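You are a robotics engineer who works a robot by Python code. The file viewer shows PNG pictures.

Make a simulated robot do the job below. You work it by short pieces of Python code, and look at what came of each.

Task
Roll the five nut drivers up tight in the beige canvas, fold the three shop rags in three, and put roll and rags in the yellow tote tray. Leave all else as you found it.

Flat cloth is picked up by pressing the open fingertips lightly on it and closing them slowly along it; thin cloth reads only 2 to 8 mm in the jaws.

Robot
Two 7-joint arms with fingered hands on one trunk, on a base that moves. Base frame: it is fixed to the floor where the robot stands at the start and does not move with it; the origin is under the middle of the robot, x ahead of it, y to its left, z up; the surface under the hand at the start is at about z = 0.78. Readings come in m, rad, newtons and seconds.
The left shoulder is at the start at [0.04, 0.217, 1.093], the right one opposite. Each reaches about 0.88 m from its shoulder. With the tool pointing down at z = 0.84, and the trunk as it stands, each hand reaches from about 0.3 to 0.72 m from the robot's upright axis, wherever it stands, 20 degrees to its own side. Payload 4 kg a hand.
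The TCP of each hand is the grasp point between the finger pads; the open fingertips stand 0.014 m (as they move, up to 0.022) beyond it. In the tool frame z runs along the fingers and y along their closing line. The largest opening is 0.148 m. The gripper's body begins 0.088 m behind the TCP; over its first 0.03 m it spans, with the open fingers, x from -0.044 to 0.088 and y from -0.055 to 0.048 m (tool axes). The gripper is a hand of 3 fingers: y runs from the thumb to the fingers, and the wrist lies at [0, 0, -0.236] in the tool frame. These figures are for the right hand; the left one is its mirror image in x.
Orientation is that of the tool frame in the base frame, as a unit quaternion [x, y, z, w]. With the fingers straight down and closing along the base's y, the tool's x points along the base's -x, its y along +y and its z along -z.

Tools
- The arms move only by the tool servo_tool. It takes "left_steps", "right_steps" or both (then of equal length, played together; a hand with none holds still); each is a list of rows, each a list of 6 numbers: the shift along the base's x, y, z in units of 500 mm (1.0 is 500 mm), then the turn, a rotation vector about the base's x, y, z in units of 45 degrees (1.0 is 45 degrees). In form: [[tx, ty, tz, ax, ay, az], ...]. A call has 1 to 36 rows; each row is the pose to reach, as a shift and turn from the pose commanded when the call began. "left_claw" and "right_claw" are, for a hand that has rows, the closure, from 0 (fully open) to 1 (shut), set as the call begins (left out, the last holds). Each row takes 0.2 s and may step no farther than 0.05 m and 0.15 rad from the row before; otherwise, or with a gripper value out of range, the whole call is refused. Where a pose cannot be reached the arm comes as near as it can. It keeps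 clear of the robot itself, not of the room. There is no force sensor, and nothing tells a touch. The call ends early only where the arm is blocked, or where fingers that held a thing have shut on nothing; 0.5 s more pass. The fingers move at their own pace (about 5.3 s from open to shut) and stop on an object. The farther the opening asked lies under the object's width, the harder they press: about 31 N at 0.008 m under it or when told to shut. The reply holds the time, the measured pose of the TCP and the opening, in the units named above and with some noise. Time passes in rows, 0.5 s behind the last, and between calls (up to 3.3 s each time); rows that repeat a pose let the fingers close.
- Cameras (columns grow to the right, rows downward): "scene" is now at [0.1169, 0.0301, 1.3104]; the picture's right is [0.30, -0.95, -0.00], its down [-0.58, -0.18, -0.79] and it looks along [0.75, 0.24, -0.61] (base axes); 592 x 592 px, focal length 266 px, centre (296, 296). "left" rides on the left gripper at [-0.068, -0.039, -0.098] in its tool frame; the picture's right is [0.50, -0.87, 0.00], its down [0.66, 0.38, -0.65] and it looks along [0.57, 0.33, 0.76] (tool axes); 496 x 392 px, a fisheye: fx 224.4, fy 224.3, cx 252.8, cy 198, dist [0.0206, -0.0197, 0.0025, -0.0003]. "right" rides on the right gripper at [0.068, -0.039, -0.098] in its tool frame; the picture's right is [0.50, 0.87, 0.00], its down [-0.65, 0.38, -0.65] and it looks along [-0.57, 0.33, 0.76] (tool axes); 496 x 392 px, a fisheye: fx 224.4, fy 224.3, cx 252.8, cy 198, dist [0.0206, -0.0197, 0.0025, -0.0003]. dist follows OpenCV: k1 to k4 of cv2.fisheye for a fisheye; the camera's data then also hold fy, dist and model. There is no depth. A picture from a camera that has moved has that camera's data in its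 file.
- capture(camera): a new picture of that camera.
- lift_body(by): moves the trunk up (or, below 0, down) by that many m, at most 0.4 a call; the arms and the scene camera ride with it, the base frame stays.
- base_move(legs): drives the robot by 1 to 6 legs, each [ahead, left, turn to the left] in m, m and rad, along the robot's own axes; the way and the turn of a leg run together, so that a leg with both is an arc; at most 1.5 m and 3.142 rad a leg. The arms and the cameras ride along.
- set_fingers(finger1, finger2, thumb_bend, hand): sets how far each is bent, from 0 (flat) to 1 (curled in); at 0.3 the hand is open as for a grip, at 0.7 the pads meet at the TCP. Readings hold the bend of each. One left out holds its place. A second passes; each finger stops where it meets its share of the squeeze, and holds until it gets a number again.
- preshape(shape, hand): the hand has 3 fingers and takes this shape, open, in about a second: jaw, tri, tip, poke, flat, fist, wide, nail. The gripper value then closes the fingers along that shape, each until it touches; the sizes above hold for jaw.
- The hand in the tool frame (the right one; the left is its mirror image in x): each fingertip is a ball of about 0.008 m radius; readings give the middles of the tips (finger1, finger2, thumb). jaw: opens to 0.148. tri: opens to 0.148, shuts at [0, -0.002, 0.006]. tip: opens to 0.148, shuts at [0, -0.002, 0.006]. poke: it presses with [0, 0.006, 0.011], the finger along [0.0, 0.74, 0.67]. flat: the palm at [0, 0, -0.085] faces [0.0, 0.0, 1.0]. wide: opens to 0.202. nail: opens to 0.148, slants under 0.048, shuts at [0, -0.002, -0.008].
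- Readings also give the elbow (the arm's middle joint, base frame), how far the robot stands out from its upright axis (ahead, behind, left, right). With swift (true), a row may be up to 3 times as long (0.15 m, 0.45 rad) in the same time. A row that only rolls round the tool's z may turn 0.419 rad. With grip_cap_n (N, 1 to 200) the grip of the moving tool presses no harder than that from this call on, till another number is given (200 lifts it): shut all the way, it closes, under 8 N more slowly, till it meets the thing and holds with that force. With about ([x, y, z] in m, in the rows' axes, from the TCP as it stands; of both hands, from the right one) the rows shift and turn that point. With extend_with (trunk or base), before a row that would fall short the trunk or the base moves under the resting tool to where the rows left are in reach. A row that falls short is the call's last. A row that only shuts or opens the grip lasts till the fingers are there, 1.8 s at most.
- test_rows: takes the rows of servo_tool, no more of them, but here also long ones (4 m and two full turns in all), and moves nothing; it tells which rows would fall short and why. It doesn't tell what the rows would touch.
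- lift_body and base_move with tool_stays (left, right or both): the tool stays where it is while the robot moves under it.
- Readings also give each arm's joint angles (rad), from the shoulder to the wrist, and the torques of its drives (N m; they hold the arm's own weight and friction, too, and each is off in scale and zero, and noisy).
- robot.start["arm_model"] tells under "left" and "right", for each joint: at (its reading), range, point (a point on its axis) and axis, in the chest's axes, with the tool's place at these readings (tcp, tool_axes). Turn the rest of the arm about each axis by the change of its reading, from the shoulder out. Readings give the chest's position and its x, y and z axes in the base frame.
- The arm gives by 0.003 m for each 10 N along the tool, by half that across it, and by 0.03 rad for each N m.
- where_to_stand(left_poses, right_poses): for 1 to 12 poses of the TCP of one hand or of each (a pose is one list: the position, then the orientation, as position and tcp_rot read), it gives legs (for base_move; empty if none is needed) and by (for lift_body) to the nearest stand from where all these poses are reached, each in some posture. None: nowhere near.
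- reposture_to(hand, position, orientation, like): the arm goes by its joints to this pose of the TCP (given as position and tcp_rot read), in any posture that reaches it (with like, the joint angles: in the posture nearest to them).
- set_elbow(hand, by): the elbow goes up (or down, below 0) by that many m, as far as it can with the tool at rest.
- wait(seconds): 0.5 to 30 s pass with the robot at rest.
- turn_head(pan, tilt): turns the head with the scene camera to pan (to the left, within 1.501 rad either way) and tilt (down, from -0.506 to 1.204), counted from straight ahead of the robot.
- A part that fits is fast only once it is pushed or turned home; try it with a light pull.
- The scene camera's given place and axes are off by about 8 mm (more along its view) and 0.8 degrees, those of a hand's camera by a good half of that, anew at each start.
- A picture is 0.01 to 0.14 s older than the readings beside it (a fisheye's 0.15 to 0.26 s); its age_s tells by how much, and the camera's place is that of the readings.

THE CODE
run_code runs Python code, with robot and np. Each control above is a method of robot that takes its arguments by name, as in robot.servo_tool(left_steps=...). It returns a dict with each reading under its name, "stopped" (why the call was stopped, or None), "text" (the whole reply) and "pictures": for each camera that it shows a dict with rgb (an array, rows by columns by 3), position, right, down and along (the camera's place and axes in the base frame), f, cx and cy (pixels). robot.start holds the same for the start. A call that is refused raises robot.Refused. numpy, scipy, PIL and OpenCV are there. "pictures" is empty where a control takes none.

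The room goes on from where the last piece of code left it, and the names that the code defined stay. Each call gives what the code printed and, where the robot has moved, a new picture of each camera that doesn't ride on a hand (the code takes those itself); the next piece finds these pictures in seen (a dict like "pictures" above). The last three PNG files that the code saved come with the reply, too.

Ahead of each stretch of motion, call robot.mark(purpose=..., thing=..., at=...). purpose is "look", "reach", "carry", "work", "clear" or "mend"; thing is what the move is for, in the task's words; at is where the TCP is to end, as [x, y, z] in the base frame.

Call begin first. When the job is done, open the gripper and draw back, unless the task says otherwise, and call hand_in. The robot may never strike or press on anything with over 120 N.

Request:
begin()

```text
The code runs in /workdir/runs/start0.
clock: 0.0
left_position: [0.5107, 0.3633, 0.9825]
left_tcp_rot: [-0.001, 1.0, -0.001, 0.0]
left_gripper_width: 0.1478
left_shape: jaw
left_bend: [0.3, 0.3, 0.3]
left_fingertips: [[-0.0712, 0.0413, 0.0057], [0.0708, 0.0412, 0.0061], [0.0003, -0.0825, 0.0065]]
left_joint angles: [1.885, 0.949, -1.641, 1.557, -2.159, 2.185, -1.719]
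left_joint torques: [12.79, -2.25, 7.32, -2.38, -0.29, 0.09, 0.01]
left_elbow: [0.266, 0.496, 1.165]
right_position: [0.5213, -0.078, 0.9344]
right_tcp_rot: [0.0, 1.0, -0.001, -0.001]
right_gripper_width: 0.1478
right_shape: jaw
right_bend: [0.3, 0.3, 0.3]
right_fingertips: [[0.0716, 0.0417, 0.0058], [-0.0714, 0.0407, 0.0051], [0.0001, -0.0821, 0.0061]]
right_joint angles: [1.717, 0.382, -1.539, 1.567, -2.119, 2.033, 2.084]
right_joint torques: [19.42, 0.1, 6.73, -0.47, 0.13, -0.12, -0.08]
right_elbow: [0.386, -0.325, 1.145]
trunk travel left (down, up): [-0.263, 0.243]
robot x, y, heading: [0.0002, 0.0002, 0.006]
stands out: [0.6, 0.28, 0.57, 0.39]
chest position: [0.0053, 0.0013, 1.0924]
chest axes: [[1.0, 0.0, -0.0048], [0.0, 1.0, -0.0012], [0.0048, 0.0012, 1.0]]
head pan, tilt: [0.305, 0.653]
at 0 s; pictures: scene
```

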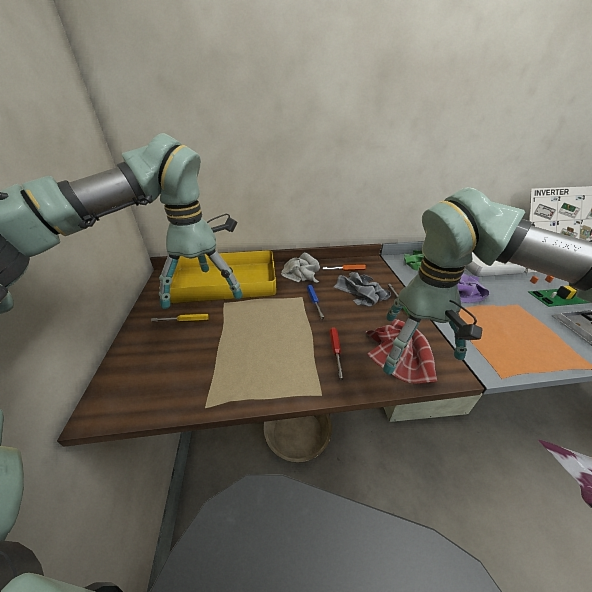

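```python
import numpy as np, cv2, json, time
from PIL import Image
print(robot.start.keys())
print({k:v for k,v in robot.start.items() if k not in ('pictures','text')})
def save(p,name,scale=1,crop=None):
    im=p['rgb'] if isinstance(p,dict) else p
    if crop is not None:
        x0,y0,x1,y1=crop; im=im[y0:y1,x0:x1]
    if scale!=1: im=cv2.resize(im,None,fx=scale,fy=scale,interpolation=cv2.INTER_CUBIC)
    Image.fromarray(im).save(name)
s0=robot.start['pictures']['scene']
print({k:v for k,v in s0.items() if k!='rgb'})
save(s0,'s0.png',3.5,(130,220,510,440))
l0=robot.capture(camera='left')['pictures']['left']; r0=robot.capture(camera='right')['pictures']['right']
print({k:v for k,v in l0.items() if k!='rgb'})
save(l0,'l0.png',2); save(r0,'r0.png',2)
```

```text
dict_keys(['stopped', 'text', 'clock', 'left_position', 'left_tcp_rot', 'left_gripper_width', 'left_shape', 'left_bend', 'left_fingertips', 'left_joint angles', 'left_joint torques', 'left_elbow', 'right_position', 'right_tcp_rot', 'right_gripper_width', 'right_shape', 'right_bend', 'right_fingertips', 'right_joint angles', 'right_joint torques', 'right_elbow', 'trunk travel left (down, up)', 'robot x, y, heading', 'stands out', 'chest position', 'chest axes', 'head pan, tilt', 'pictures', 'arm_model'])
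{'stopped': None, 'clock': 0.0, 'left_position': [0.5107, 0.3633, 0.9825], 'left_tcp_rot': [-0.001, 1.0, -0.001, 0.0], 'left_gripper_width': 0.1478, 'left_shape': 'jaw', 'left_bend': [0.3, 0.3, 0.3], 'left_fingertips': [[-0.0712, 0.0413, 0.0057], [0.0708, 0.0412, 0.0061], [0.0003, -0.0825, 0.0065]], 'left_joint angles': [1.885, 0.949, -1.641, 1.557, -2.159, 2.185, -1.719], 'left_joint torques': [12.79, -2.25, 7.32, -2.38, -0.29, 0.09, 0.01], 'left_elbow': [0.266, 0.496, 1.165], 'right_position': [0.5213, -0.078, 0.9344], 'right_tcp_rot': [0.0, 1.0, -0.001, -0.001], 'right_gripper_width': 0.1478, 'right_shape': 'jaw', 'right_bend': [0.3, 0.3, 0.3], 'right_fingertips': [[0.0716, 0.0417, 0.0058], [-0.0714, 0.0407, 0.0051], [0.0001, -0.0821, 0.0061]], 'right_joint angles': [1.717, 0.382, -1.539, 1.567, -2.119, 2.033, 2.084], 'right_joint torques': [19.42, 0.1, 6.73, -0.47, 0.13, -0.12, -0.08], 'right_elbow': [0.386, -0.325, 1.145], 'trunk travel left (down, up)': [-0.263, 0.243], 'robot x, y, heading': [0.0002, 0.0002, 0.006], 'stands out': [0.6, 0.28, 0.57, 0.39], 'chest position': [0.0053, 0.0013, 1.0924], 'chest axes': [[1.0, 0.0, -0.0048], [0.0, 1.0, -0.0012], [0.0048, 0.0012, 1.0]], 'head pan, tilt': [0.305, 0.653], 'arm_model': {'left': {'at': [1.88548, 0.94876, -1.64096, 1.55614, -2.15845, 2.18602, -1.71845], 'range': [[-1.15192, 2.96706], [-0.40143, 2.56563], [-2.56563, 2.56563], [0.03491, 2.51327], [-2.86234, 2.86234], [-2.86234, 2.86234], [-3.00197, 3.00197]], 'point': [[0.0347, 0.1451, 0.0012], [0.0347, 0.2153, 0.0012], [0.0954, 0.3043, 0.0214], [0.2606, 0.4945, 0.0741], [0.3479, 0.4686, 0.0964], [0.499, 0.361, 0.1323], [0.4995, 0.361, 0.0773]], 'axis': [[0.0, -1.0, -0.0012], [-0.3141, -0.0011, 0.9494], [-0.5532, -0.8125, -0.1839], [0.2592, 0.0419, -0.9649], [-0.7997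, 0.5695, -0.1901], [-0.1342, 0.8563, 0.4987], [-0.0093, 0.0003, 1.0]], 'slides': [False, False, False, False, False, False, False], 'tcp': [0.5012, 0.361, -0.1034], 'tool_axes': [[-1.0, -0.0026, -0.0093], [-0.0026, 1.0, -0.0003], [0.0093, -0.0003, -1.0]]}, 'right': {'at': [1.71723, 0.3824, -1.53903, 1.56713, -2.11866, 2.03418, 2.08322], 'range': [[-1.15192, 2.96706], [-0.40143, 2.56563], [-2.56563, 2.56563], [0.03491, 2.51327], [-2.86234, 2.86234], [-2.86234, 2.86234], [-3.00197, 3.00197]], 'point': [[0.0347, -0.1477, 0.0008], [0.0347, -0.2178, 0.0007], [0.1352, -0.2587, 0.016], [0.3807, -0.3263, 0.0543], [0.4408, -0.2553, 0.0664], [0.5102, -0.0805, 0.0832], [0.5107, -0.0804, 0.0282]], 'axis': [[0.0, -1.0, -0.0012], [0.1506, 0.0012, -0.9886], [0.9172, -0.3733, 0.1393], [-0.1623, -0.0306, 0.9863], [0.3673, 0.9258, 0.0891], [-0.4201, 0.7553, -0.503], [0.0087, 0.0011, -1.0]], 'slides': [False, False, False, False, False, False, False], 'tcp': [0.5123, -0.0802, -0.1524], 'tool_axes': [[-1.0, 0.0001, -0.0087], [0.0001, 1.0, 0.0011], [0.0087, 0.0011, -1.0]]}}}
{'position': array([0.1169, 0.0301, 1.3104]), 'right': array([ 3.010e-01, -9.536e-01, -3.000e-04]), 'down': array([-0.5828, -0.1837, -0.7916]), 'along': array([ 0.7548,  0.2384, -0.611 ]), 'f': 266.0, 'cx': 296.0, 'cy': 296.0, 'age_s': 0.033}
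{'position': array([0.5789, 0.3239, 1.0802]), 'right': array([-0.4988, -0.8667,  0.0034]), 'down': array([-0.6538,  0.379 ,  0.655 ]), 'along': array([-0.5689,  0.3244, -0.7557]), 'f': 224.4, 'cx': 252.8, 'cy': 198.0, 'fy': 224.3, 'dist': array([ 0.0206, -0.0197,  0.0025, -0.0003]), 'model': 'fisheye', 'age_s': 0.181}
at 0 s; pictures: s0.png, l0.png, r0.png
```

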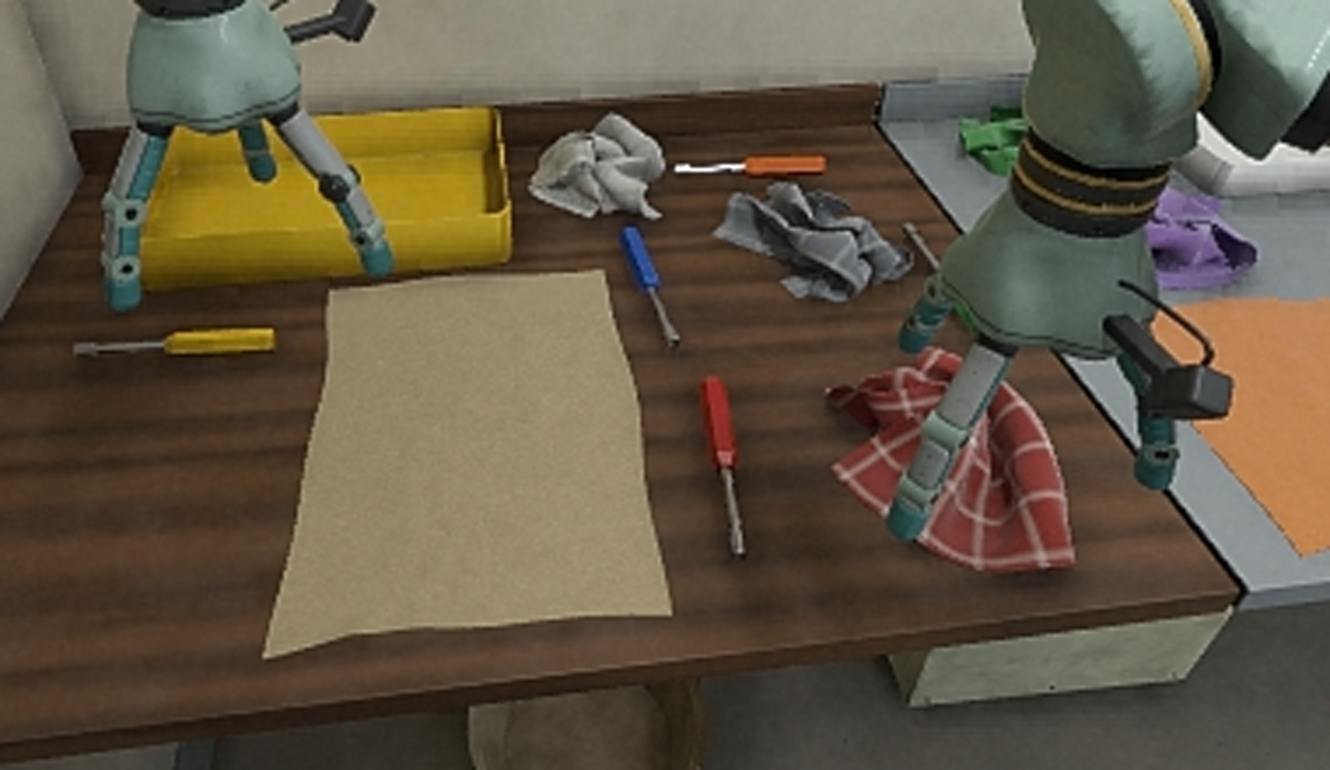

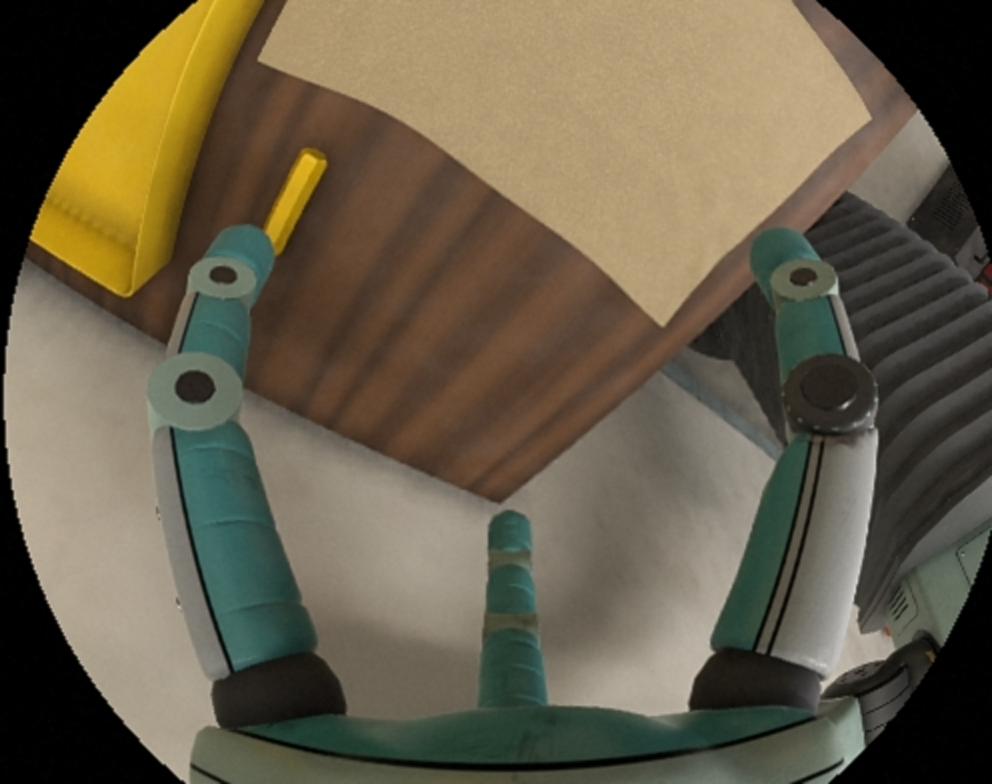

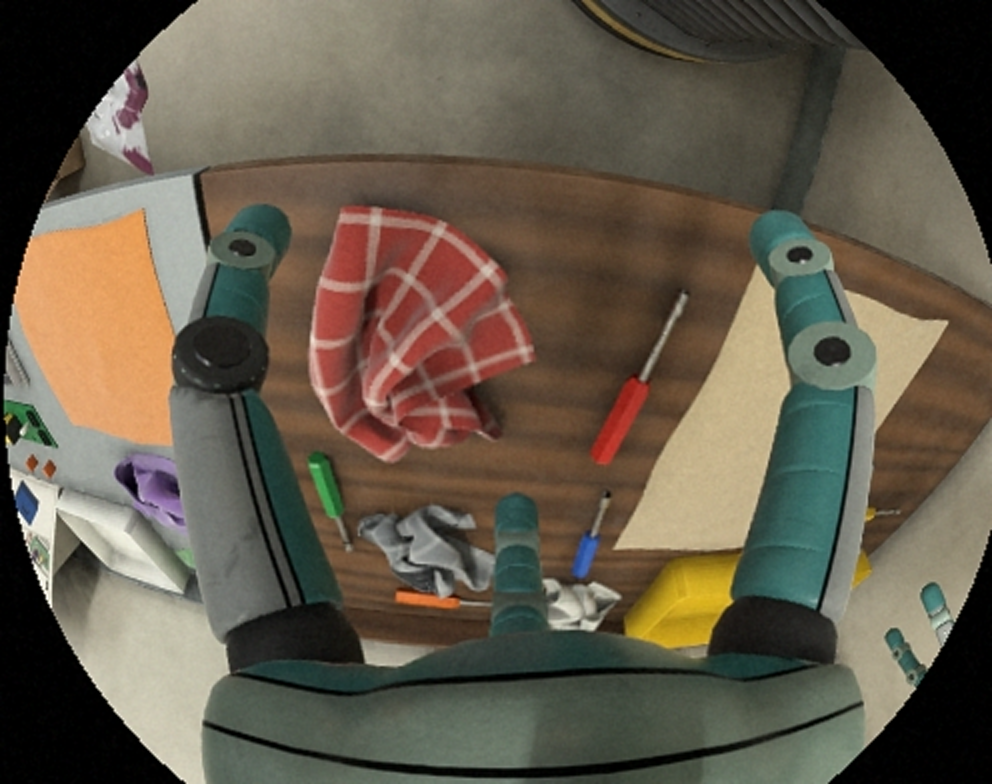

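```python
from scipy.spatial.transform import Rotation as Rot
def proj(p,P):
    P=np.asarray(P,float); d=P-np.array(p['position'])
    X=d@np.array(p['right']);Y=d@np.array(p['down']);Z=d@np.array(p['along'])
    if p.get('model')=='fisheye':
        r=np.hypot(X,Y)+1e-12; th=np.arctan2(r,Z); k=p['dist']
        td=th*(1+k[0]*th**2+k[1]*th**4+k[2]*th**6+k[3]*th**8)
        td=np.where(th>1.6,10,td)
        return np.stack([p['cx']+p['f']*td*X/r,p['cy']+p['fy']*td*Y/r],-1)
    Z=np.where(Z<1e-3,1e-3,Z)
    return np.stack([p['cx']+p['f']*X/Z,p['cy']+p['f']*Y/Z],-1)
def ray(p,u,v):
    if p.get('model')=='fisheye':
        a=(u-p['cx'])/p['f'];b=(v-p['cy'])/p['fy'];td=np.hypot(a,b)+1e-12;k=p['dist'];th=td
        for i in range(20):
            th=th-(th*(1+k[0]*th**2+k[1]*th**4+k[2]*th**6+k[3]*th**8)-td)/(1+3*k[0]*th**2+5*k[1]*th**4+7*k[2]*th**6+9*k[3]*th**8)
        c=np.array([np.sin(th)*a/td,np.sin(th)*b/td,np.cos(th)])
    else: c=np.array([(u-p['cx'])/p['f'],(v-p['cy'])/p['f'],1])
    d=c[0]*np.array(p['right'])+c[1]*np.array(p['down'])+c[2]*np.array(p['along'])
    return d/np.linalg.norm(d)
def onz(p,u,v,z=0.78):
    d=ray(p,u,v);o=np.array(p['position']);return o+d*(z-o[2])/d[2]
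def tri(obs):
    A=np.zeros((3,3));b=np.zeros(3)
    for p,u,v in obs:
        d=ray(p,u,v);M=np.eye(3)-np.outer(d,d);A+=M;b+=M@np.array(p['position'])
    X=np.linalg.solve(A,b)
    return X,[np.round(proj(p,X)-[u,v],1) for p,u,v in obs]
def ortho(p,name=None,xr=(0.25,1.1),yr=(-0.35,0.8),z=0.78,res=0.001,grid=0.05,pts=None):
    xs=np.arange(xr[1],xr[0],-res);ys=np.arange(yr[1],yr[0],-res)
    X,Y=np.meshgrid(xs,ys,indexing='ij')
    uv=proj(p,np.stack([X,Y,np.full_like(X,z)],-1)).astype(np.float32)
    im=cv2.remap(p['rgb'],uv[...,0],uv[...,1],cv2.INTER_CUBIC)
    if grid:
        ov=im.copy()
        gx=np.arange(np.ceil(xr[0]/grid-1e-6),np.floor(xr[1]/grid+1e-6)+1)*grid;gy=np.arange(np.ceil(yr[0]/grid-1e-6),np.floor(yr[1]/grid+1e-6)+1)*grid
        for x in gx:
            r=int(round((xr[1]-x)/res));cv2.line(ov,(0,r),(im.shape[1],r),(0,255,255),1)
        for y in gy:
            c=int(round((yr[1]-y)/res));cv2.line(ov,(c,0),(c,im.shape[0]),(0,255,255),1)
        im=cv2.addWeighted(im,0.78,ov,0.22,0)
        for x in gx:
            r=int(round((xr[1]-x)/res));cv2.putText(im,'%.2f'%x,(2,r-2),0,0.4,(255,255,255),1,cv2.LINE_AA)
        for y in gy:
            c=int(round((yr[1]-y)/res));cv2.putText(im,'%.2f'%y,(c+2,12),0,0.4,(255,255,255),1,cv2.LINE_AA)
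    if pts is not None:
        for q in pts: cv2.circle(im,(int(round((yr[1]-q[1])/res)),int(round((xr[1]-q[0])/res))),4,(255,0,255),1,cv2.LINE_AA)
    if name: Image.fromarray(im).save(name)
    return im
ortho(s0,'o1.png');ortho(r0,'o2.png');ortho(l0,'o3.png')
# canvas corners
S=lambda x,y:(130+(x+.5)/3.5-.5,220+(y+.5)/3.5-.5)
H=lambda x,y:((x+.5)/2-.5,(y+.5)/2-.5)
print(tri([(s0,*S(263,658)),(l0,*H(664,326)),(r0,*H(948,321))]))
print(tri([(s0,*S(671,614)),(l0,*H(871,120))]))
print(tri([(s0,*S(329,291)),(l0,*H(258,62))]))
print(tri([(s0,*S(604,269)),(r0,*H(613,549))]))
print(tri([(s0,*S(1074,564)),(r0,*H(342,207))]))
print(tri([(s0,*S(738,554)),(r0,*H(684,292))]))
```

```text
(array([0.35065037, 0.30577058, 0.77704338]), [array([ 1.1, -1.4]), array([-1. ,  1.2]), array([ 0. , -1.6])])
(array([0.45276541, 0.07427277, 0.7778473 ]), [array([ 1.3, -0.8]), array([-1.2,  1.4])])
(array([0.69317296, 0.45956566, 0.75820529]), [array([0.6, 0. ]), array([-0.6,  1.2])])
(array([0.78552362, 0.21959631, 0.77300804]), [array([ 0.1, -0.2]), array([ 0.1, -0.3])])
(array([ 0.55676734, -0.16395218,  0.78939537]), [array([-0.6, -0.4]), array([-0.9, -0.9])])
(array([0.50263701, 0.0443638 , 0.78471009]), [array([-0.2, -0.4]), array([-0.1, -0.7])])
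at 0 s; pictures: o1.png, o2.png, o3.png
```

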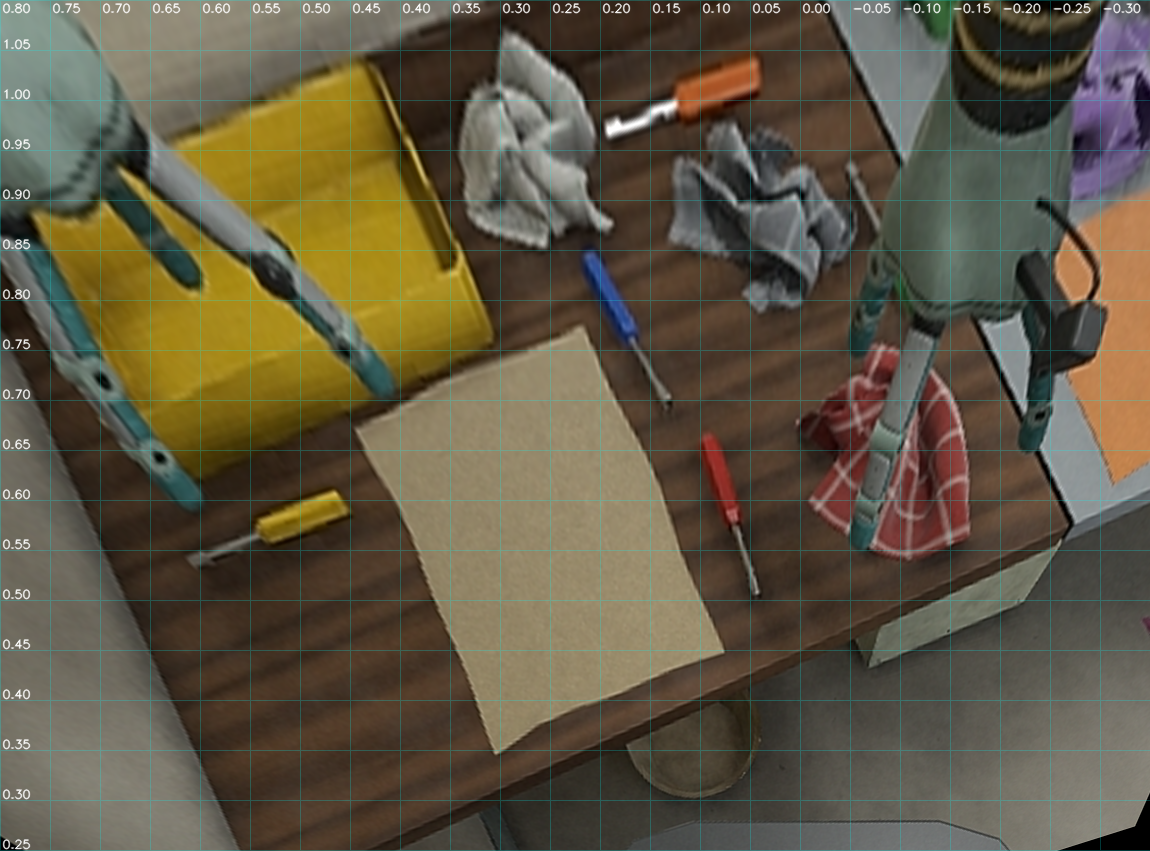

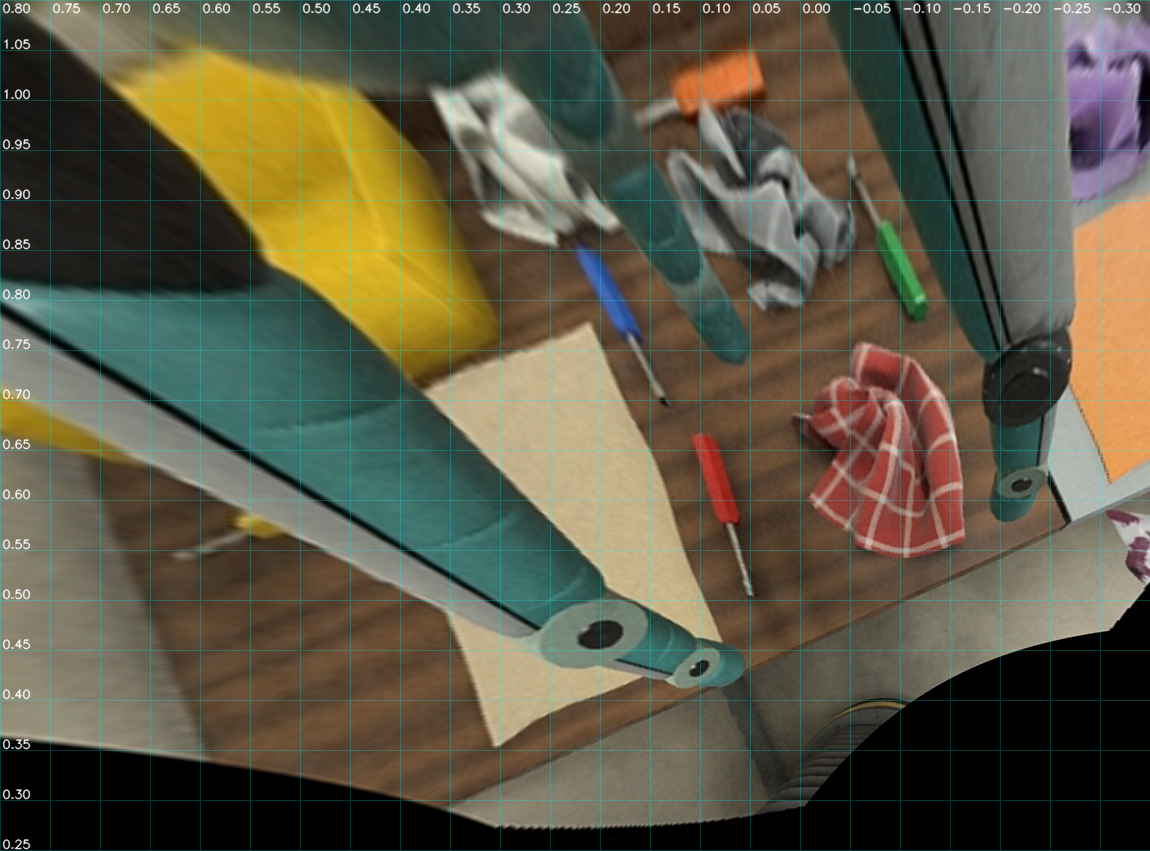

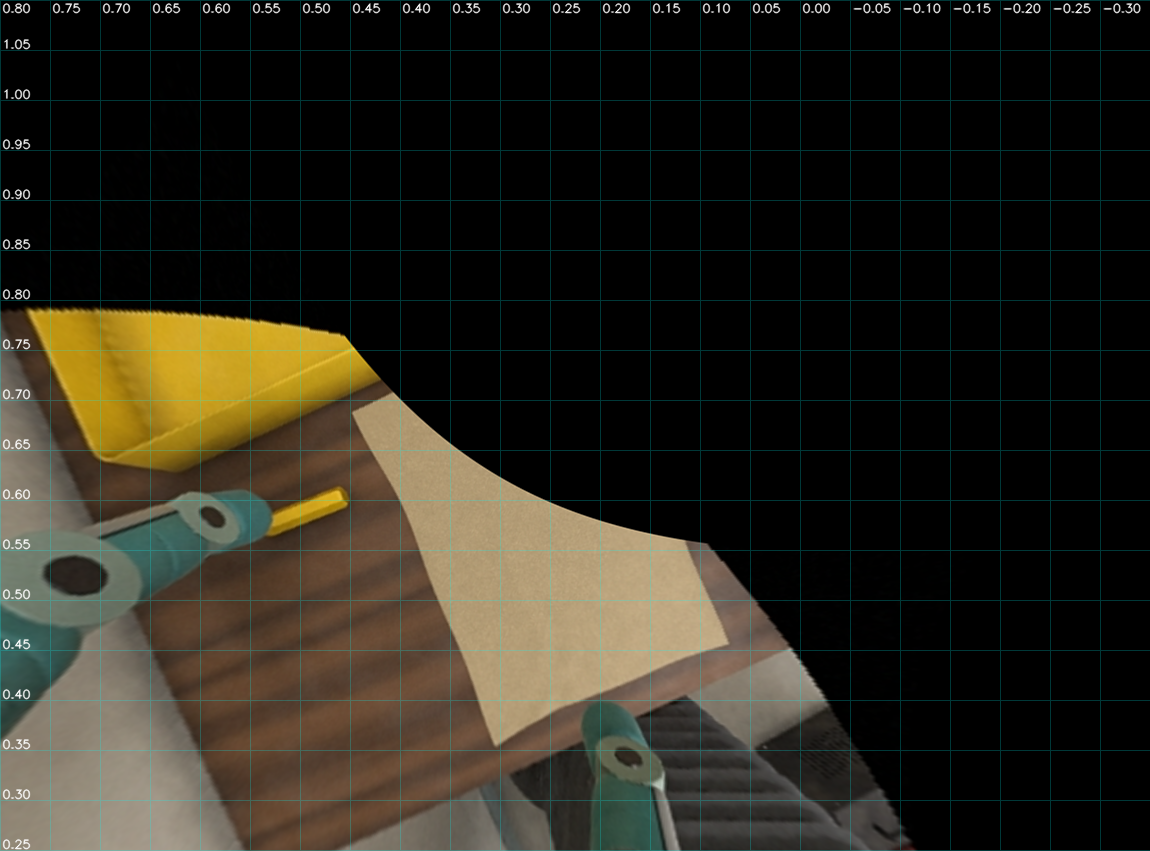

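```python
save(s0,'a.png',3,(100,380,592,592))
save(l0,'b.png',4,(300,20,496,392))
for z in (0,0.1,0.2,0.3,0.4):
    print(z,[np.round(onz(s0,u,v,z)[:2],3) for u,v in [(297,462),(263,430),(332,425),(245,476),(280,475),(435,528),(205,505),(475,555),(160,570)]])
for u,v in [(58,441),(484,390),(153,266),(383,252),(153,258),(381,244)]:
    print(onz(s0,u,v).round(3))
```

```text
0 [array([0.582, 0.173]), array([0.667, 0.373]), array([0.792, 0.057]), array([0.463, 0.369]), array([0.512, 0.227]), array([ 0.523, -0.393]), array([0.323, 0.477]), array([ 0.487, -0.522]), array([0.117, 0.523])]
0.1 [array([0.547, 0.162]), array([0.625, 0.347]), array([0.741, 0.055]), array([0.436, 0.344]), array([0.482, 0.212]), array([ 0.492, -0.361]), array([0.307, 0.443]), array([ 0.458, -0.48 ]), array([0.117, 0.486])]
0.2 [array([0.511, 0.151]), array([0.583, 0.321]), array([0.689, 0.053]), array([0.41 , 0.318]), array([0.451, 0.197]), array([ 0.461, -0.328]), array([0.292, 0.409]), array([ 0.43 , -0.438]), array([0.117, 0.448])]
0.3 [array([0.476, 0.14 ]), array([0.541, 0.294]), array([0.638, 0.051]), array([0.384, 0.292]), array([0.421, 0.182]), array([ 0.43 , -0.296]), array([0.276, 0.375]), array([ 0.402, -0.396]), array([0.117, 0.41 ])]
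0.4 [array([0.44 , 0.129]), array([0.499, 0.268]), array([0.586, 0.049]), array([0.357, 0.266]), array([0.391, 0.167]), array([ 0.399, -0.264]), array([0.26, 0.34]), array([ 0.374, -0.353]), array([0.117, 0.373])]
[0.202 0.535 0.78 ]
[ 0.57  -0.268  0.78 ]
[0.787 0.815 0.78 ]
[ 1.166 -0.018  0.78 ]
[0.837 0.858 0.78 ]
[ 1.238 -0.005  0.78 ]
at 0 s; pictures: a.png, b.png
```

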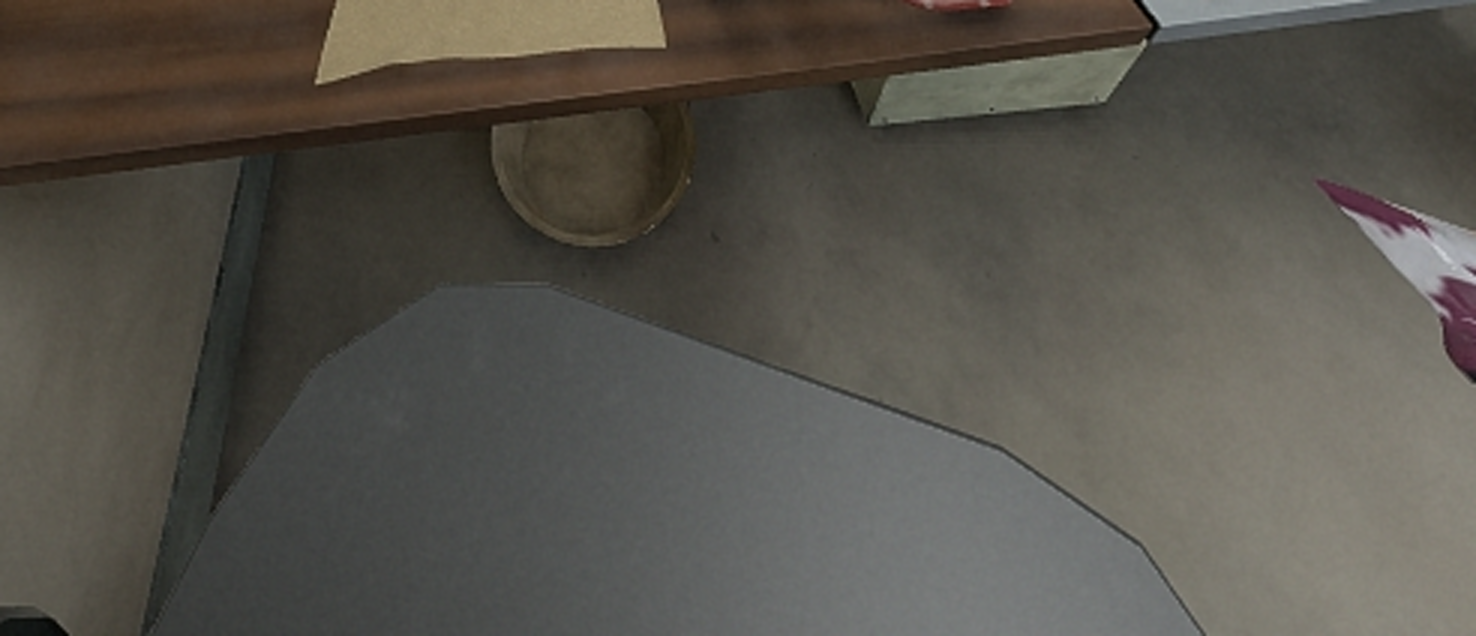

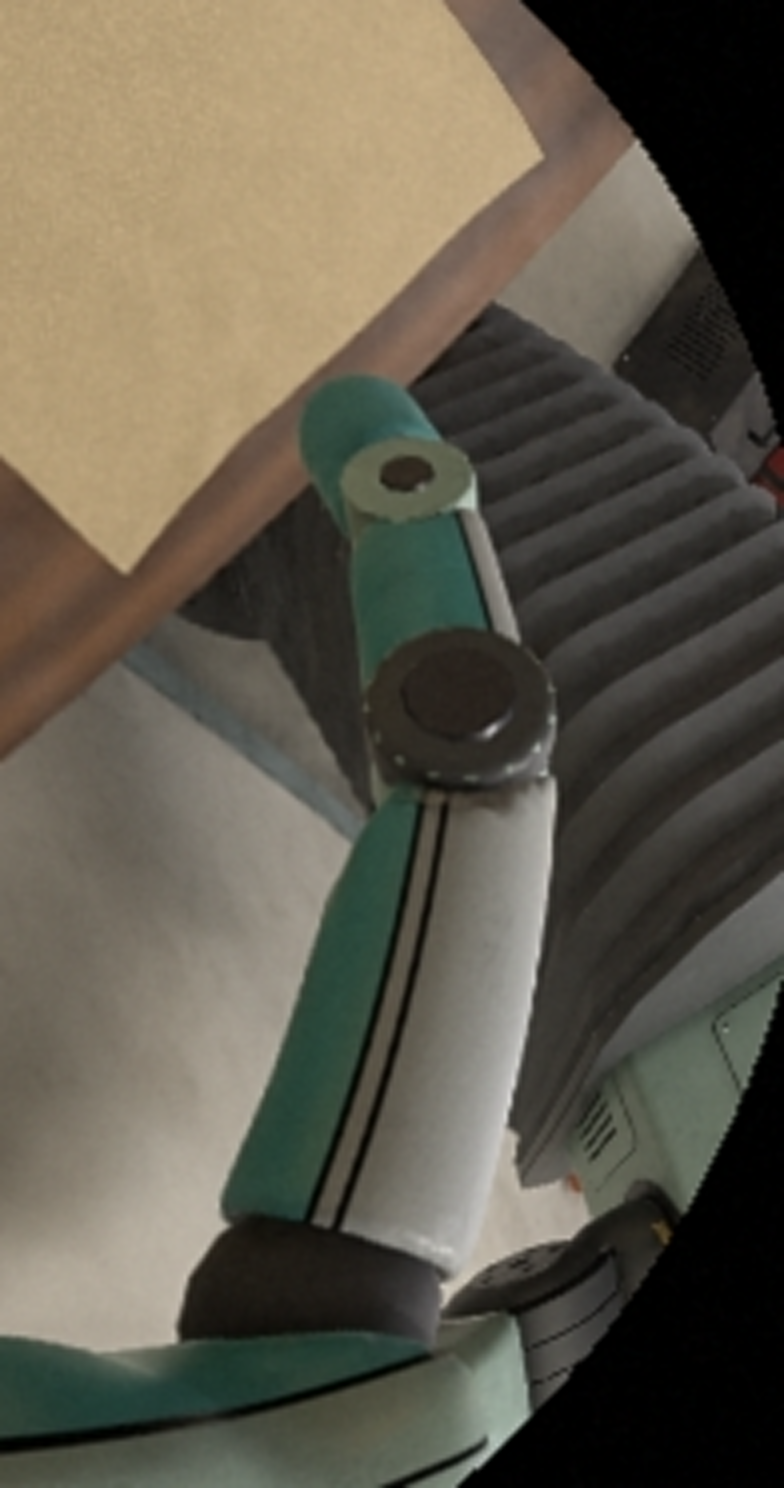

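```python
TH=np.radians(23.9)
U=np.array([np.cos(TH),np.sin(TH),0]);V=np.array([-np.sin(TH),np.cos(TH),0]);Z=np.array([0,0,1.])
RT=np.stack([U,V,Z],1)   # table->base
T=lambda p:np.asarray(p,float)@RT      # base->table
B=lambda p:np.asarray(p,float)@RT.T    # table->base
def tp(p):
    q=dict(p)
    for k in('position','right','down','along'): q[k]=T(p[k])
    return q
S0,L0,R0=tp(s0),tp(l0),tp(r0)
# skirting edges
A=lambda x,y:(100+(x+.5)/3-.5,380+(y+.5)/3-.5)
for z in (0,0.08):
  print(z,'scene inner',[onz(S0,*A(*q),z).round(3) for q in[(275,158),(212,515)]],'outer',[onz(S0,*A(*q),z).round(3) for q in[(243,160),(142,630)]])
  print(z,'right',[onz(R0,*H(*q),z).round(3) for q in[(808,60),(778,205),(840,60),(808,215)]])
  Bq=lambda x,y:(300+(x+.5)/4-.5,20+(y+.5)/4-.5)
  print(z,'left',[onz(L0,*Bq(*q),z).round(3) for q in[(160,622),(362,815),(122,658),(350,843)]])
print([onz(S0,u,v).round(3) for u,v in [(58,441),(484,390),(153,266),(383,252)]])
print([onz(L0,*H(*q)).round(3) for q in [(500,502),(250,388),(30,260),(670,360)]])
ortho(S0,'o1.png',xr=(0.38,1.12),yr=(-0.6,0.5));ortho(R0,'o2.png',xr=(0.38,1.12),yr=(-0.6,0.5))
print(T(robot.start['left_elbow']),T(robot.start['left_position']),T(robot.start['right_position']))
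```

```text
0 scene inner [array([0.788, 0.416, 0.   ]), array([0.364, 0.408, 0.   ])] outer [array([0.791, 0.467, 0.   ]), array([0.277, 0.46 , 0.   ])]
0 right [array([0.132, 0.404, 0.   ]), array([0.532, 0.43 , 0.   ]), array([0.086, 0.501, 0.   ]), array([0.531, 0.537, 0.   ])]
0 left [array([-0.217,  0.351,  0.   ]), array([-0.975,  0.373,  0.   ]), array([-0.22 ,  0.436,  0.   ]), array([-1.035,  0.437,  0.   ])]
0.08 scene inner [array([0.747, 0.389, 0.08 ]), array([0.349, 0.381, 0.08 ])] outer [array([0.75 , 0.437, 0.08 ]), array([0.267, 0.431, 0.08 ])]
0.08 right [array([0.15, 0.35, 0.08]), array([0.519, 0.374, 0.08 ]), array([0.108, 0.44 , 0.08 ]), array([0.518, 0.473, 0.08 ])]
0.08 left [array([-0.152,  0.329,  0.08 ]), array([-0.854,  0.35 ,  0.08 ]), array([-0.155,  0.408,  0.08 ]), array([-0.91 ,  0.409,  0.08 ])]
[array([0.402, 0.407, 0.78 ]), array([ 0.413, -0.476,  0.78 ]), array([1.049, 0.426, 0.78 ]), array([ 1.059, -0.488,  0.78 ])]
[array([0.418, 0.403, 0.78 ]), array([0.713, 0.408, 0.78 ]), array([1.034, 0.415, 0.78 ]), array([0.416, 0.154, 0.78 ])]
[0.44414178 0.3457023  1.165     ] [0.61409743 0.12524265 0.9825    ] [ 0.44499954 -0.28251212  0.9344    ]
at 0 s; pictures: o1.png, o2.png
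```

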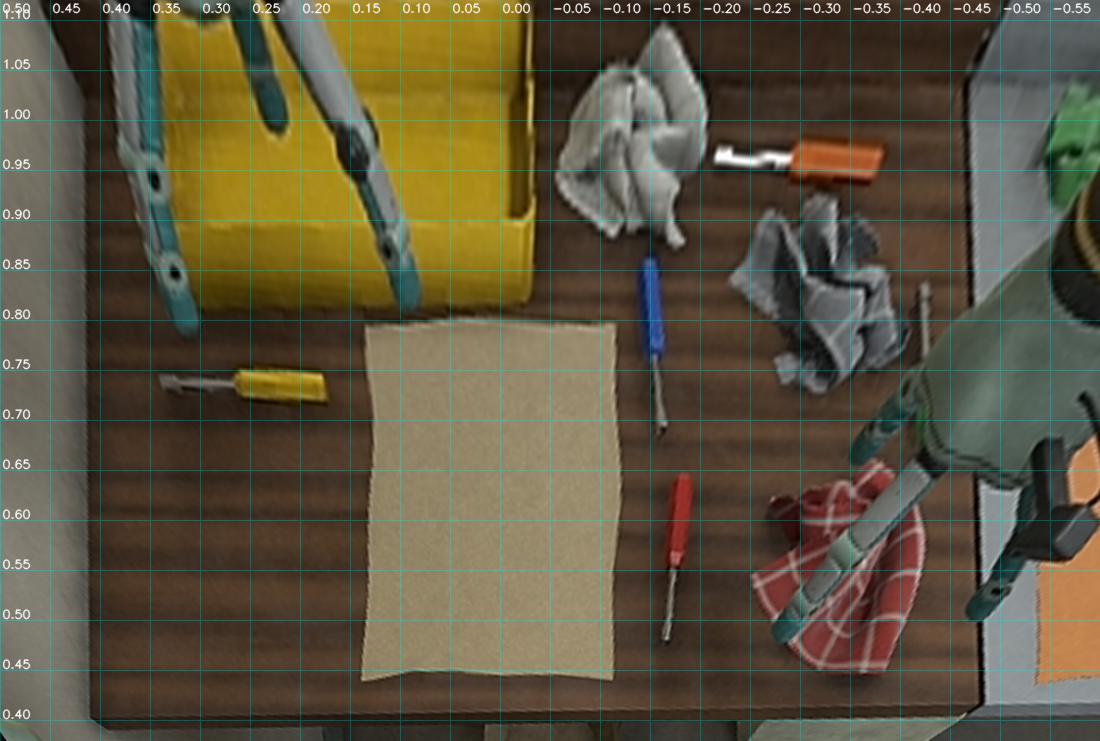

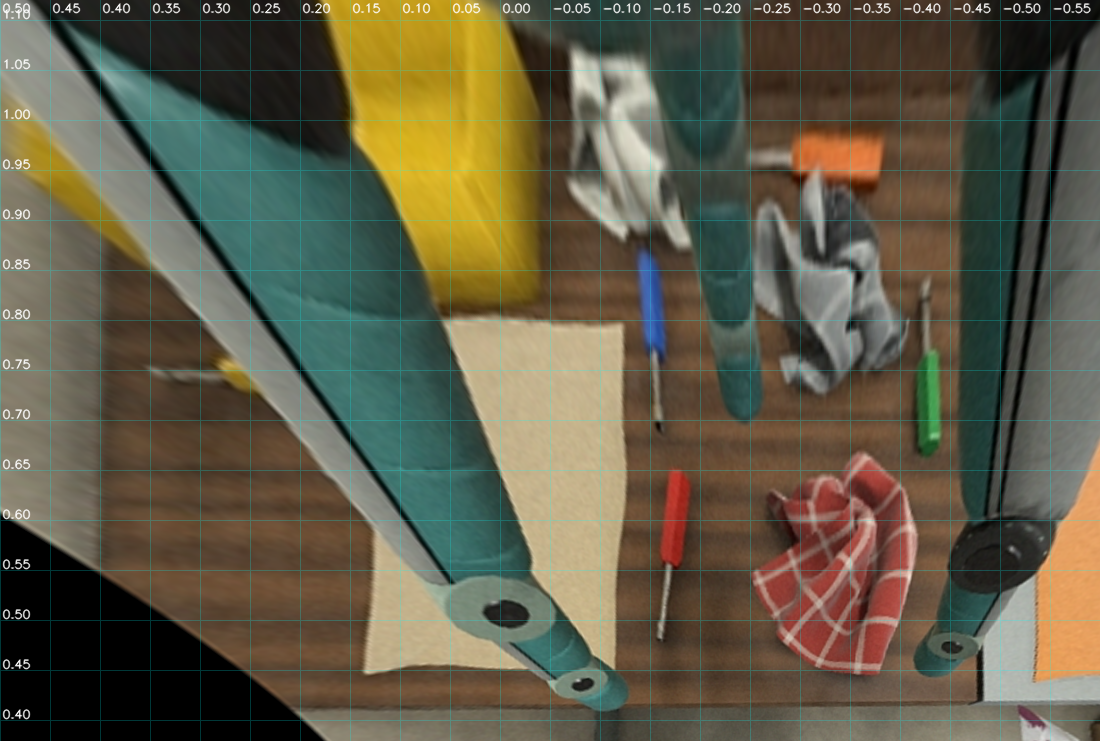

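```python
from scipy.spatial.transform import Slerp
RTr=Rot.from_matrix(RT)
def ori(yaw,pitch=0,lean=0):
    a=np.radians(yaw);y=-np.array([np.cos(a),np.sin(a),0]);z=np.array([0,0,-1.]);x=np.cross(y,z)
    return Rot.from_rotvec([0,-np.radians(pitch),0])*Rot.from_rotvec([np.radians(lean),0,0])*Rot.from_matrix(np.stack([x,y,z],1))
last=dict(robot.start); CMD={}
def meas(h,r=None):
    r=r or last
    return T(r[h+'_position']),RTr.inv()*Rot.from_quat(r[h+'_tcp_rot'])
def sync(*hs):
    for h in hs or('left','right'): CMD[h]=meas(h)
sync()
def tips(h,r=None):
    p,R=meas(h,r);return p+R.apply(np.array((r or last)[h+'_fingertips']))
def yaw_of(R):
    y=-R.as_matrix()[:,1];return np.degrees(np.arctan2(y[1],y[0]))
def status(hs=('left','right')):
    for h in hs:
        p,R=meas(h);c,Rc=CMD[h]
        print(h,'p',p.round(4),'err',((p-c)*1000).round(1),'rerr',np.degrees((R*Rc.inv()).as_rotvec()).round(1),'yaw %.0f'%yaw_of(R),'z',R.as_matrix()[:,2].round(2),'w',last[h+'_gripper_width'],'elb',T(last[h+'_elbow']).round(3))
        print('    q',last[h+'_joint angles'],'tq',last[h+'_joint torques'],'bend',last[h+'_bend']);print('    tips',tips(h).round(4).tolist())
    print('t',last['clock'],'stopped',last['stopped'],'chest',T(last['chest position']).round(3))
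def path(h,wps,start=None,v=0.04,w=0.135,sm=1.5):
    # wps: (pos,rot or None[,speed]) in the bench frame
    p0,R0_=start or CMD[h];P=[np.array(p0)];Rs=[R0_];t=[0]
    for wp in wps:
        p=np.array(wp[0],float);R=wp[1] if len(wp)>1 and wp[1] is not None else Rs[-1];vv=wp[2] if len(wp)>2 else v
        t.append(t[-1]+max(np.linalg.norm(p-P[-1])/vv,(R*Rs[-1].inv()).magnitude()/w,1e-3));P.append(p);Rs.append(R)
    t=np.array(t);P=np.array(P);sl=Slerp(t,Rot.concatenate(Rs))
    n=int(np.ceil(t[-1]+sm));out=[]
    for i in range(1,n+1):
        tt=np.clip(i/n*(t[-1]+sm)-np.linspace(0,sm,9),0,t[-1])
        out.append((np.array([np.interp(tt,t,P[:,k]).mean() for k in range(3)]),sl(tt).mean()))
    out[-1]=(P[-1],Rs[-1]);return out
def stretch(h,ps,n,start=None):
    if len(ps)==n: return ps
    al=[start or CMD[h]]+list(ps);t=np.arange(len(al));tt=np.linspace(0,len(ps),n+1)[1:]
    P=np.array([a[0] for a in al]);sl=Slerp(t,Rot.concatenate([a[1] for a in al]))
    return [(np.array([np.interp(x,t,P[:,k]) for k in range(3)]),sl([min(x,t[-1])])[0]) for x in tt]
def rows(h,ps):
    p0,R0_=CMD[h];out=[];prev=np.zeros(3)
    for p,R in ps:
        rv=(R*R0_.inv()).as_rotvec();a=np.linalg.norm(rv)
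        if a>1e-6:
            alt=rv*(a-2*np.pi)/a
            if np.linalg.norm(alt-prev)<np.linalg.norm(rv-prev): rv=alt
        prev=rv
        out.append([float(x) for x in list(B(p-p0)/0.5)+list(B(rv)/(np.pi/4))])
    return out
cl=lambda w:float(np.clip(1-w/0.148,0,1))
LOG=[]
def upd(r):
    global last
    last=dict(last);last.update(r);LOG.append({k:v for k,v in r.items() if k not in('pictures',)});return r
def go(L=None,R=None,lw=None,rw=None,pad=False,**kw):
    d={h:list(ps) for h,ps in(('left',L),('right',R)) if ps is not None}
    n=max(len(x) for x in d.values())
    for h in d: d[h]=d[h]+[d[h][-1]]*(n-len(d[h])) if pad else stretch(h,d[h],n)
    for i in range(0,n,36):
        a=dict(kw)
        for h in d: a[h+'_steps']=rows(h,d[h][i:i+36])
        if lw is not None: a['left_claw']=cl(lw)
        if rw is not None: a['right_claw']=cl(rw)
        r=upd(robot.servo_tool(**a))
        for h in d: CMD[h]=d[h][i:i+36][-1]
        if r['stopped']:
            print('STOPPED',r['stopped']);print(r['text'][-600:]);sync(*d.keys());return r
    return r
def test(L=None,R=None):
    a={}
    d={h:list(ps) for h,ps in(('left',L),('right',R)) if ps is not None};n=min(36,max(len(x) for x in d.values()))
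    for h in d: a[h+'_steps']=rows(h,stretch(h,d[h],n))
    r=robot.test_rows(**a);print(r['text']);return r
hold=lambda h,n=1:[CMD[h]]*n
def cap(c): return tp(robot.capture(camera=c)['pictures'][c])
def mark(purpose,thing,at): robot.mark(purpose=purpose,thing=thing,at=[float(x) for x in B(at)])
def pose7(p,R): return [float(x) for x in list(B(p))+list((RTr*R).as_quat())]
print(tri([(S0,540,440),(R0,*H(152,173))]))
print(robot.where_to_stand(left_poses=[pose7([0.735,0.215,0.795],ori(0)),pose7([0.46,0.08,0.795],ori(0))],right_poses=[pose7([0.955,-0.33,0.80],ori(0,30)),pose7([0.46,-0.06,0.795],ori(0))])['text'])
print(robot.where_to_stand(right_poses=[pose7([0.955,-0.33,0.80],ori(0,0))])['text'])
```

```text
(array([ 0.54832143, -1.17873411,  0.05575504]), [array([-0.4,  0.1]), array([-0.3,  0.1])])
legs: [[0.225, 0.075, 0.0], [0.0, 0.0, 0.524]]
by: -0.2
legs: [[0.3, -0.15, 0.0], [0.0, 0.0, 1.571]]
by: -0.1
at 0 s; pictures: scene
```

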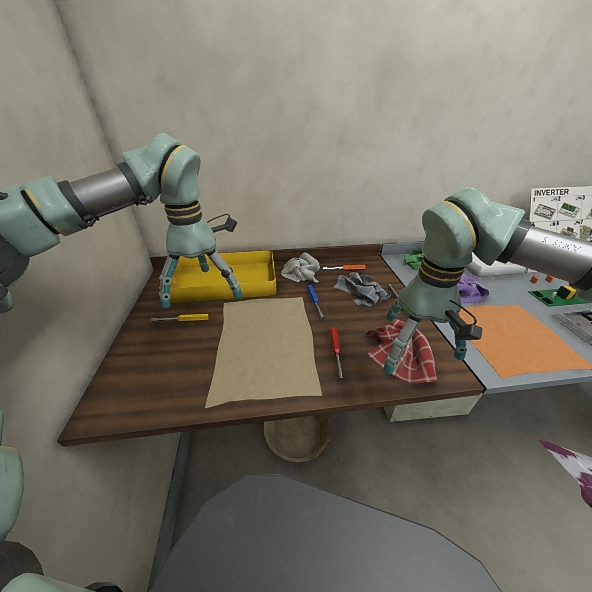

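```python
from scipy.optimize import least_squares
AM=robot.start['arm_model']
def fk(h,q,chest=None):
    m=AM[h];R=np.eye(3);t=np.zeros(3);pts=[]
    for i in range(7):
        a=np.array(m['axis'][i]);a=a/np.linalg.norm(a);p=np.array(m['point'][i]);pts.append(R@p+t)
        Ri=Rot.from_rotvec(a*(q[i]-m['at'][i])).as_matrix();t=t+R@(p-Ri@p);R=R@Ri
    P=R@np.array(m['tcp'])+t;Rt=R@np.array(m['tool_axes']).T
    cp,cR=chest or curchest()
    return cR@P+cp,Rot.from_matrix(cR@Rt),np.array(pts)@cR.T+cp
def curchest(): return T(last['chest position']),RT.T@np.array(last['chest axes']).T
def ik(h,p,R,q0,chest=None,wq=0.02):
    lo,hi=np.array(AM[h]['range']).T;q0=np.clip(q0,lo+1e-3,hi-1e-3)
    def f(q):
        P,Rt,_=fk(h,q,chest);return np.r_[(P-p)*10,(Rt*R.inv()).as_rotvec()*2,wq*(q-q0)]
    s=least_squares(f,q0,bounds=(lo,hi));P,Rt,pts=fk(h,s.x,chest)
    return s.x,np.linalg.norm(P-p),(Rt*R.inv()).magnitude(),pts
print(fk('left',last['left_joint angles'])[0],meas('left')[0],fk('left',last['left_joint angles'])[2][3])
ch=(np.array([0.16,-0.17,1.092]),np.eye(3))
for h,p,R in[('left',[0.735,0.215,0.79],ori(0)),('left',[0.81,-0.15,0.79],ori(-90)),('left',[0.53,0.06,0.79],ori(0)),('left',[0.46,0.08,0.79],ori(0)),('left',[0.78,0.06,0.8],ori(0,-20)),
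   ('right',[0.6,-0.18,0.79],ori(-90)),('right',[0.81,-0.15,0.79],ori(-90)),('right',[0.715,-0.43,0.79],ori(90)),('right',[0.955,-0.33,0.8],ori(0,25)),('right',[0.955,-0.33,0.8],ori(0,32)),('right',[0.53,0.06,0.79],ori(0)),('right',[0.46,-0.06,0.79],ori(0)),('right',[0.78,-0.05,0.8],ori(0,0))]:
    q,e,er,pts=ik(h,np.array(p),R,np.array(last[h+'_joint angles']),ch);print(h,p,q.round(2),round(e,4),round(er,3),pts[3].round(3))
```

```text
[0.60944724 0.12616009 0.98587821] [0.61409743 0.12524265 0.9825    ] [0.44432692 0.34556108 1.16452523]
left [0.735, 0.215, 0.79] [ 1.32  0.8  -1.34  1.18 -2.36  1.9  -0.25] 0.0 0.0 [0.465 0.286 1.034]
left [0.81, -0.15, 0.79] [ 1.46 -0.21 -1.59  0.22 -2.14  1.76 -1.68] 0.0014 0.008 [ 0.544 -0.06   1.055]
left [0.53, 0.06, 0.79] [ 0.93  0.85 -1.    2.24 -2.75  2.38  0.34] 0.0 0.0 [0.414 0.303 0.953]
left [0.46, 0.08, 0.79] [ 0.88  1.   -1.03  2.49 -2.66  2.28  0.53] 0.0 0.0 [0.374 0.339 0.968]
left [0.78, 0.06, 0.8] [ 1.47  0.11 -1.65  0.19 -2.24  2.18 -0.67] 0.0104 0.06 [0.559 0.054 1.056]
right [0.6, -0.18, 0.79] [ 1.4   0.27 -1.57  1.76 -2.34  1.9   2.46] 0.0 0.0 [ 0.55  -0.455  1.034]
right [0.81, -0.15, 0.79] [ 1.46 -0.28 -1.57  0.2  -2.15  1.72  1.53] 0.0072 0.042 [ 0.535 -0.257  1.055]
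right [0.715, -0.43, 0.79] [ 1.48  0.16 -1.5   0.03 -2.86  2.86  3.  ] 0.0543 0.653 [ 0.559 -0.416  1.062]
right [0.955, -0.33, 0.8] [ 1.43 -0.   -1.51  0.2  -2.07  1.14 -0.07] 0.0114 0.054 [ 0.557 -0.357  1.045]
right [0.955, -0.33, 0.8] [ 1.42  0.06 -1.58  0.35 -2.08  1.05  0.09] 0.0005 0.002 [ 0.557 -0.38   1.04 ]
right [0.53, 0.06, 0.79] [ 1.47 -0.4  -1.69  1.22 -2.18  1.76  1.09] 0.0001 0.001 [ 0.517 -0.218  1.057]
right [0.46, -0.06, 0.79] [ 1.51 -0.11 -1.75  1.91 -2.2   1.71  1.5 ] 0.0 0.0 [ 0.554 -0.32   1.069]
right [0.78, -0.05, 0.8] [ 1.47 -0.4  -1.58  0.27 -2.15  1.69  0.16] 0.0139 0.081 [ 0.518 -0.217  1.06 ]
at 0 s; pictures: none, as the robot has not moved
```

```python
def basepose():
    x,y,th=last['robot x, y, heading'];return T([x,y,0])[:2],th-TH
def leg_to(u,v,hd=0):
    x,y,th=last['robot x, y, heading'];d=B([u,v,0])[:2]-[x,y];c,s=np.cos(th),np.sin(th);d=np.array([[c,s],[-s,c]])@d
    a=TH+hd-th
    M=np.eye(2) if abs(a)<1e-4 else np.array([[np.sin(a),-(1-np.cos(a))],[1-np.cos(a),np.sin(a)]])/a
    l=np.linalg.solve(M,d);return [float(l[0]),float(l[1]),float(a)]
lg=leg_to(0.16,-0.165);print(lg)
mark('reach','nut drivers',[0.68,-0.24,0.934])
r=upd(robot.base_move(legs=[lg]));print(r['text']);sync();print(basepose())
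r=upd(robot.turn_head(pan=0.0,tilt=0.80));sync();status()
S1=cap('scene');L1=cap('left');R1=cap('right')
ortho(S1,'o1.png',xr=(0.38,1.12),yr=(-0.6,0.5));save(L1,'l.png',2);save(R1,'r.png',2)
```

```text
[0.19141918886721704, -0.12993318452478453, 0.4111336912266447]
clock: 2.6
left_position: [0.5345, 0.4533, 0.9826]
left_tcp_rot: [-0.206, 0.979, -0.002, 0.0]
left_gripper_width: 0.1478
left_shape: jaw
left_bend: [0.3, 0.3, 0.3]
left_fingertips: [[-0.0712, 0.0413, 0.0057], [0.0708, 0.0412, 0.0061], [0.0003, -0.0825, 0.0065]]
left_joint angles: [1.885, 0.949, -1.641, 1.555, -2.157, 2.185, -1.719]
left_joint torques: [12.88, -3.01, 7.0, -2.26, -0.36, 0.05, 0.01]
left_elbow: [0.258, 0.477, 1.165]
right_position: [0.7212, 0.0532, 0.935]
right_tcp_rot: [-0.205, 0.979, -0.001, -0.001]
right_gripper_width: 0.1478
right_shape: jaw
right_bend: [0.3, 0.3, 0.3]
right_fingertips: [[0.0716, 0.0417, 0.0058], [-0.0714, 0.0407, 0.0051], [0.0001, -0.0821, 0.0061]]
right_joint angles: [1.719, 0.382, -1.539, 1.567, -2.119, 2.035, 2.082]
right_joint torques: [19.63, 0.0, 6.19, -1.38, 0.07, -0.16, -0.13]
right_elbow: [0.697, -0.227, 1.146]
trunk travel left (down, up): [-0.263, 0.243]
robot x, y, heading: [0.2126, -0.0847, 0.417]
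stands out: [0.6, 0.28, 0.57, 0.39]
chest position: [0.2171, -0.0813, 1.0924]
chest axes: [[0.9158, 0.4015, -0.0043], [-0.4015, 0.9159, -0.0013], [0.0035, 0.0029, 1.0]]
head pan, tilt: [0.305, 0.653]
(array([ 0.1600549 , -0.16357041]), np.float64(-0.00013369122664474986))
left p [0.6729 0.1976 0.9823] err [0. 0. 0.] rerr [0. 0. 0.] yaw -90 z [-0. -0. -1.] w 0.1478 elb [0.429 0.332 1.165]
    q [1.885, 0.948, -1.641, 1.555, -2.157, 2.185, -1.719] tq [13.12, -2.29, 7.99, -2.67, -0.39, 0.03, 0.02] bend [0.3, 0.3, 0.3]
    tips [[0.7442, 0.2388, 0.9764], [0.6022, 0.239, 0.9761], [0.6724, 0.1151, 0.9761]]
right p [ 0.6816 -0.2438  0.9346] err [0. 0. 0.] rerr [0. 0. 0.] yaw -90 z [-0. -0. -1.] w 0.1478 elb [ 0.545 -0.49   1.146]
    q [1.717, 0.382, -1.539, 1.566, -2.119, 2.035, 2.082] tq [18.6, 0.17, 6.89, -1.08, 0.02, -0.18, -0.1] bend [0.3, 0.3, 0.3]
    tips [[0.6101, -0.2018, 0.9289], [0.7531, -0.2034, 0.9293], [0.6811, -0.3259, 0.9286]]
t 3.8 stopped None chest [ 0.166 -0.162  1.092]
at 4 s; pictures: scene, o1.png, l.png, r.png
```

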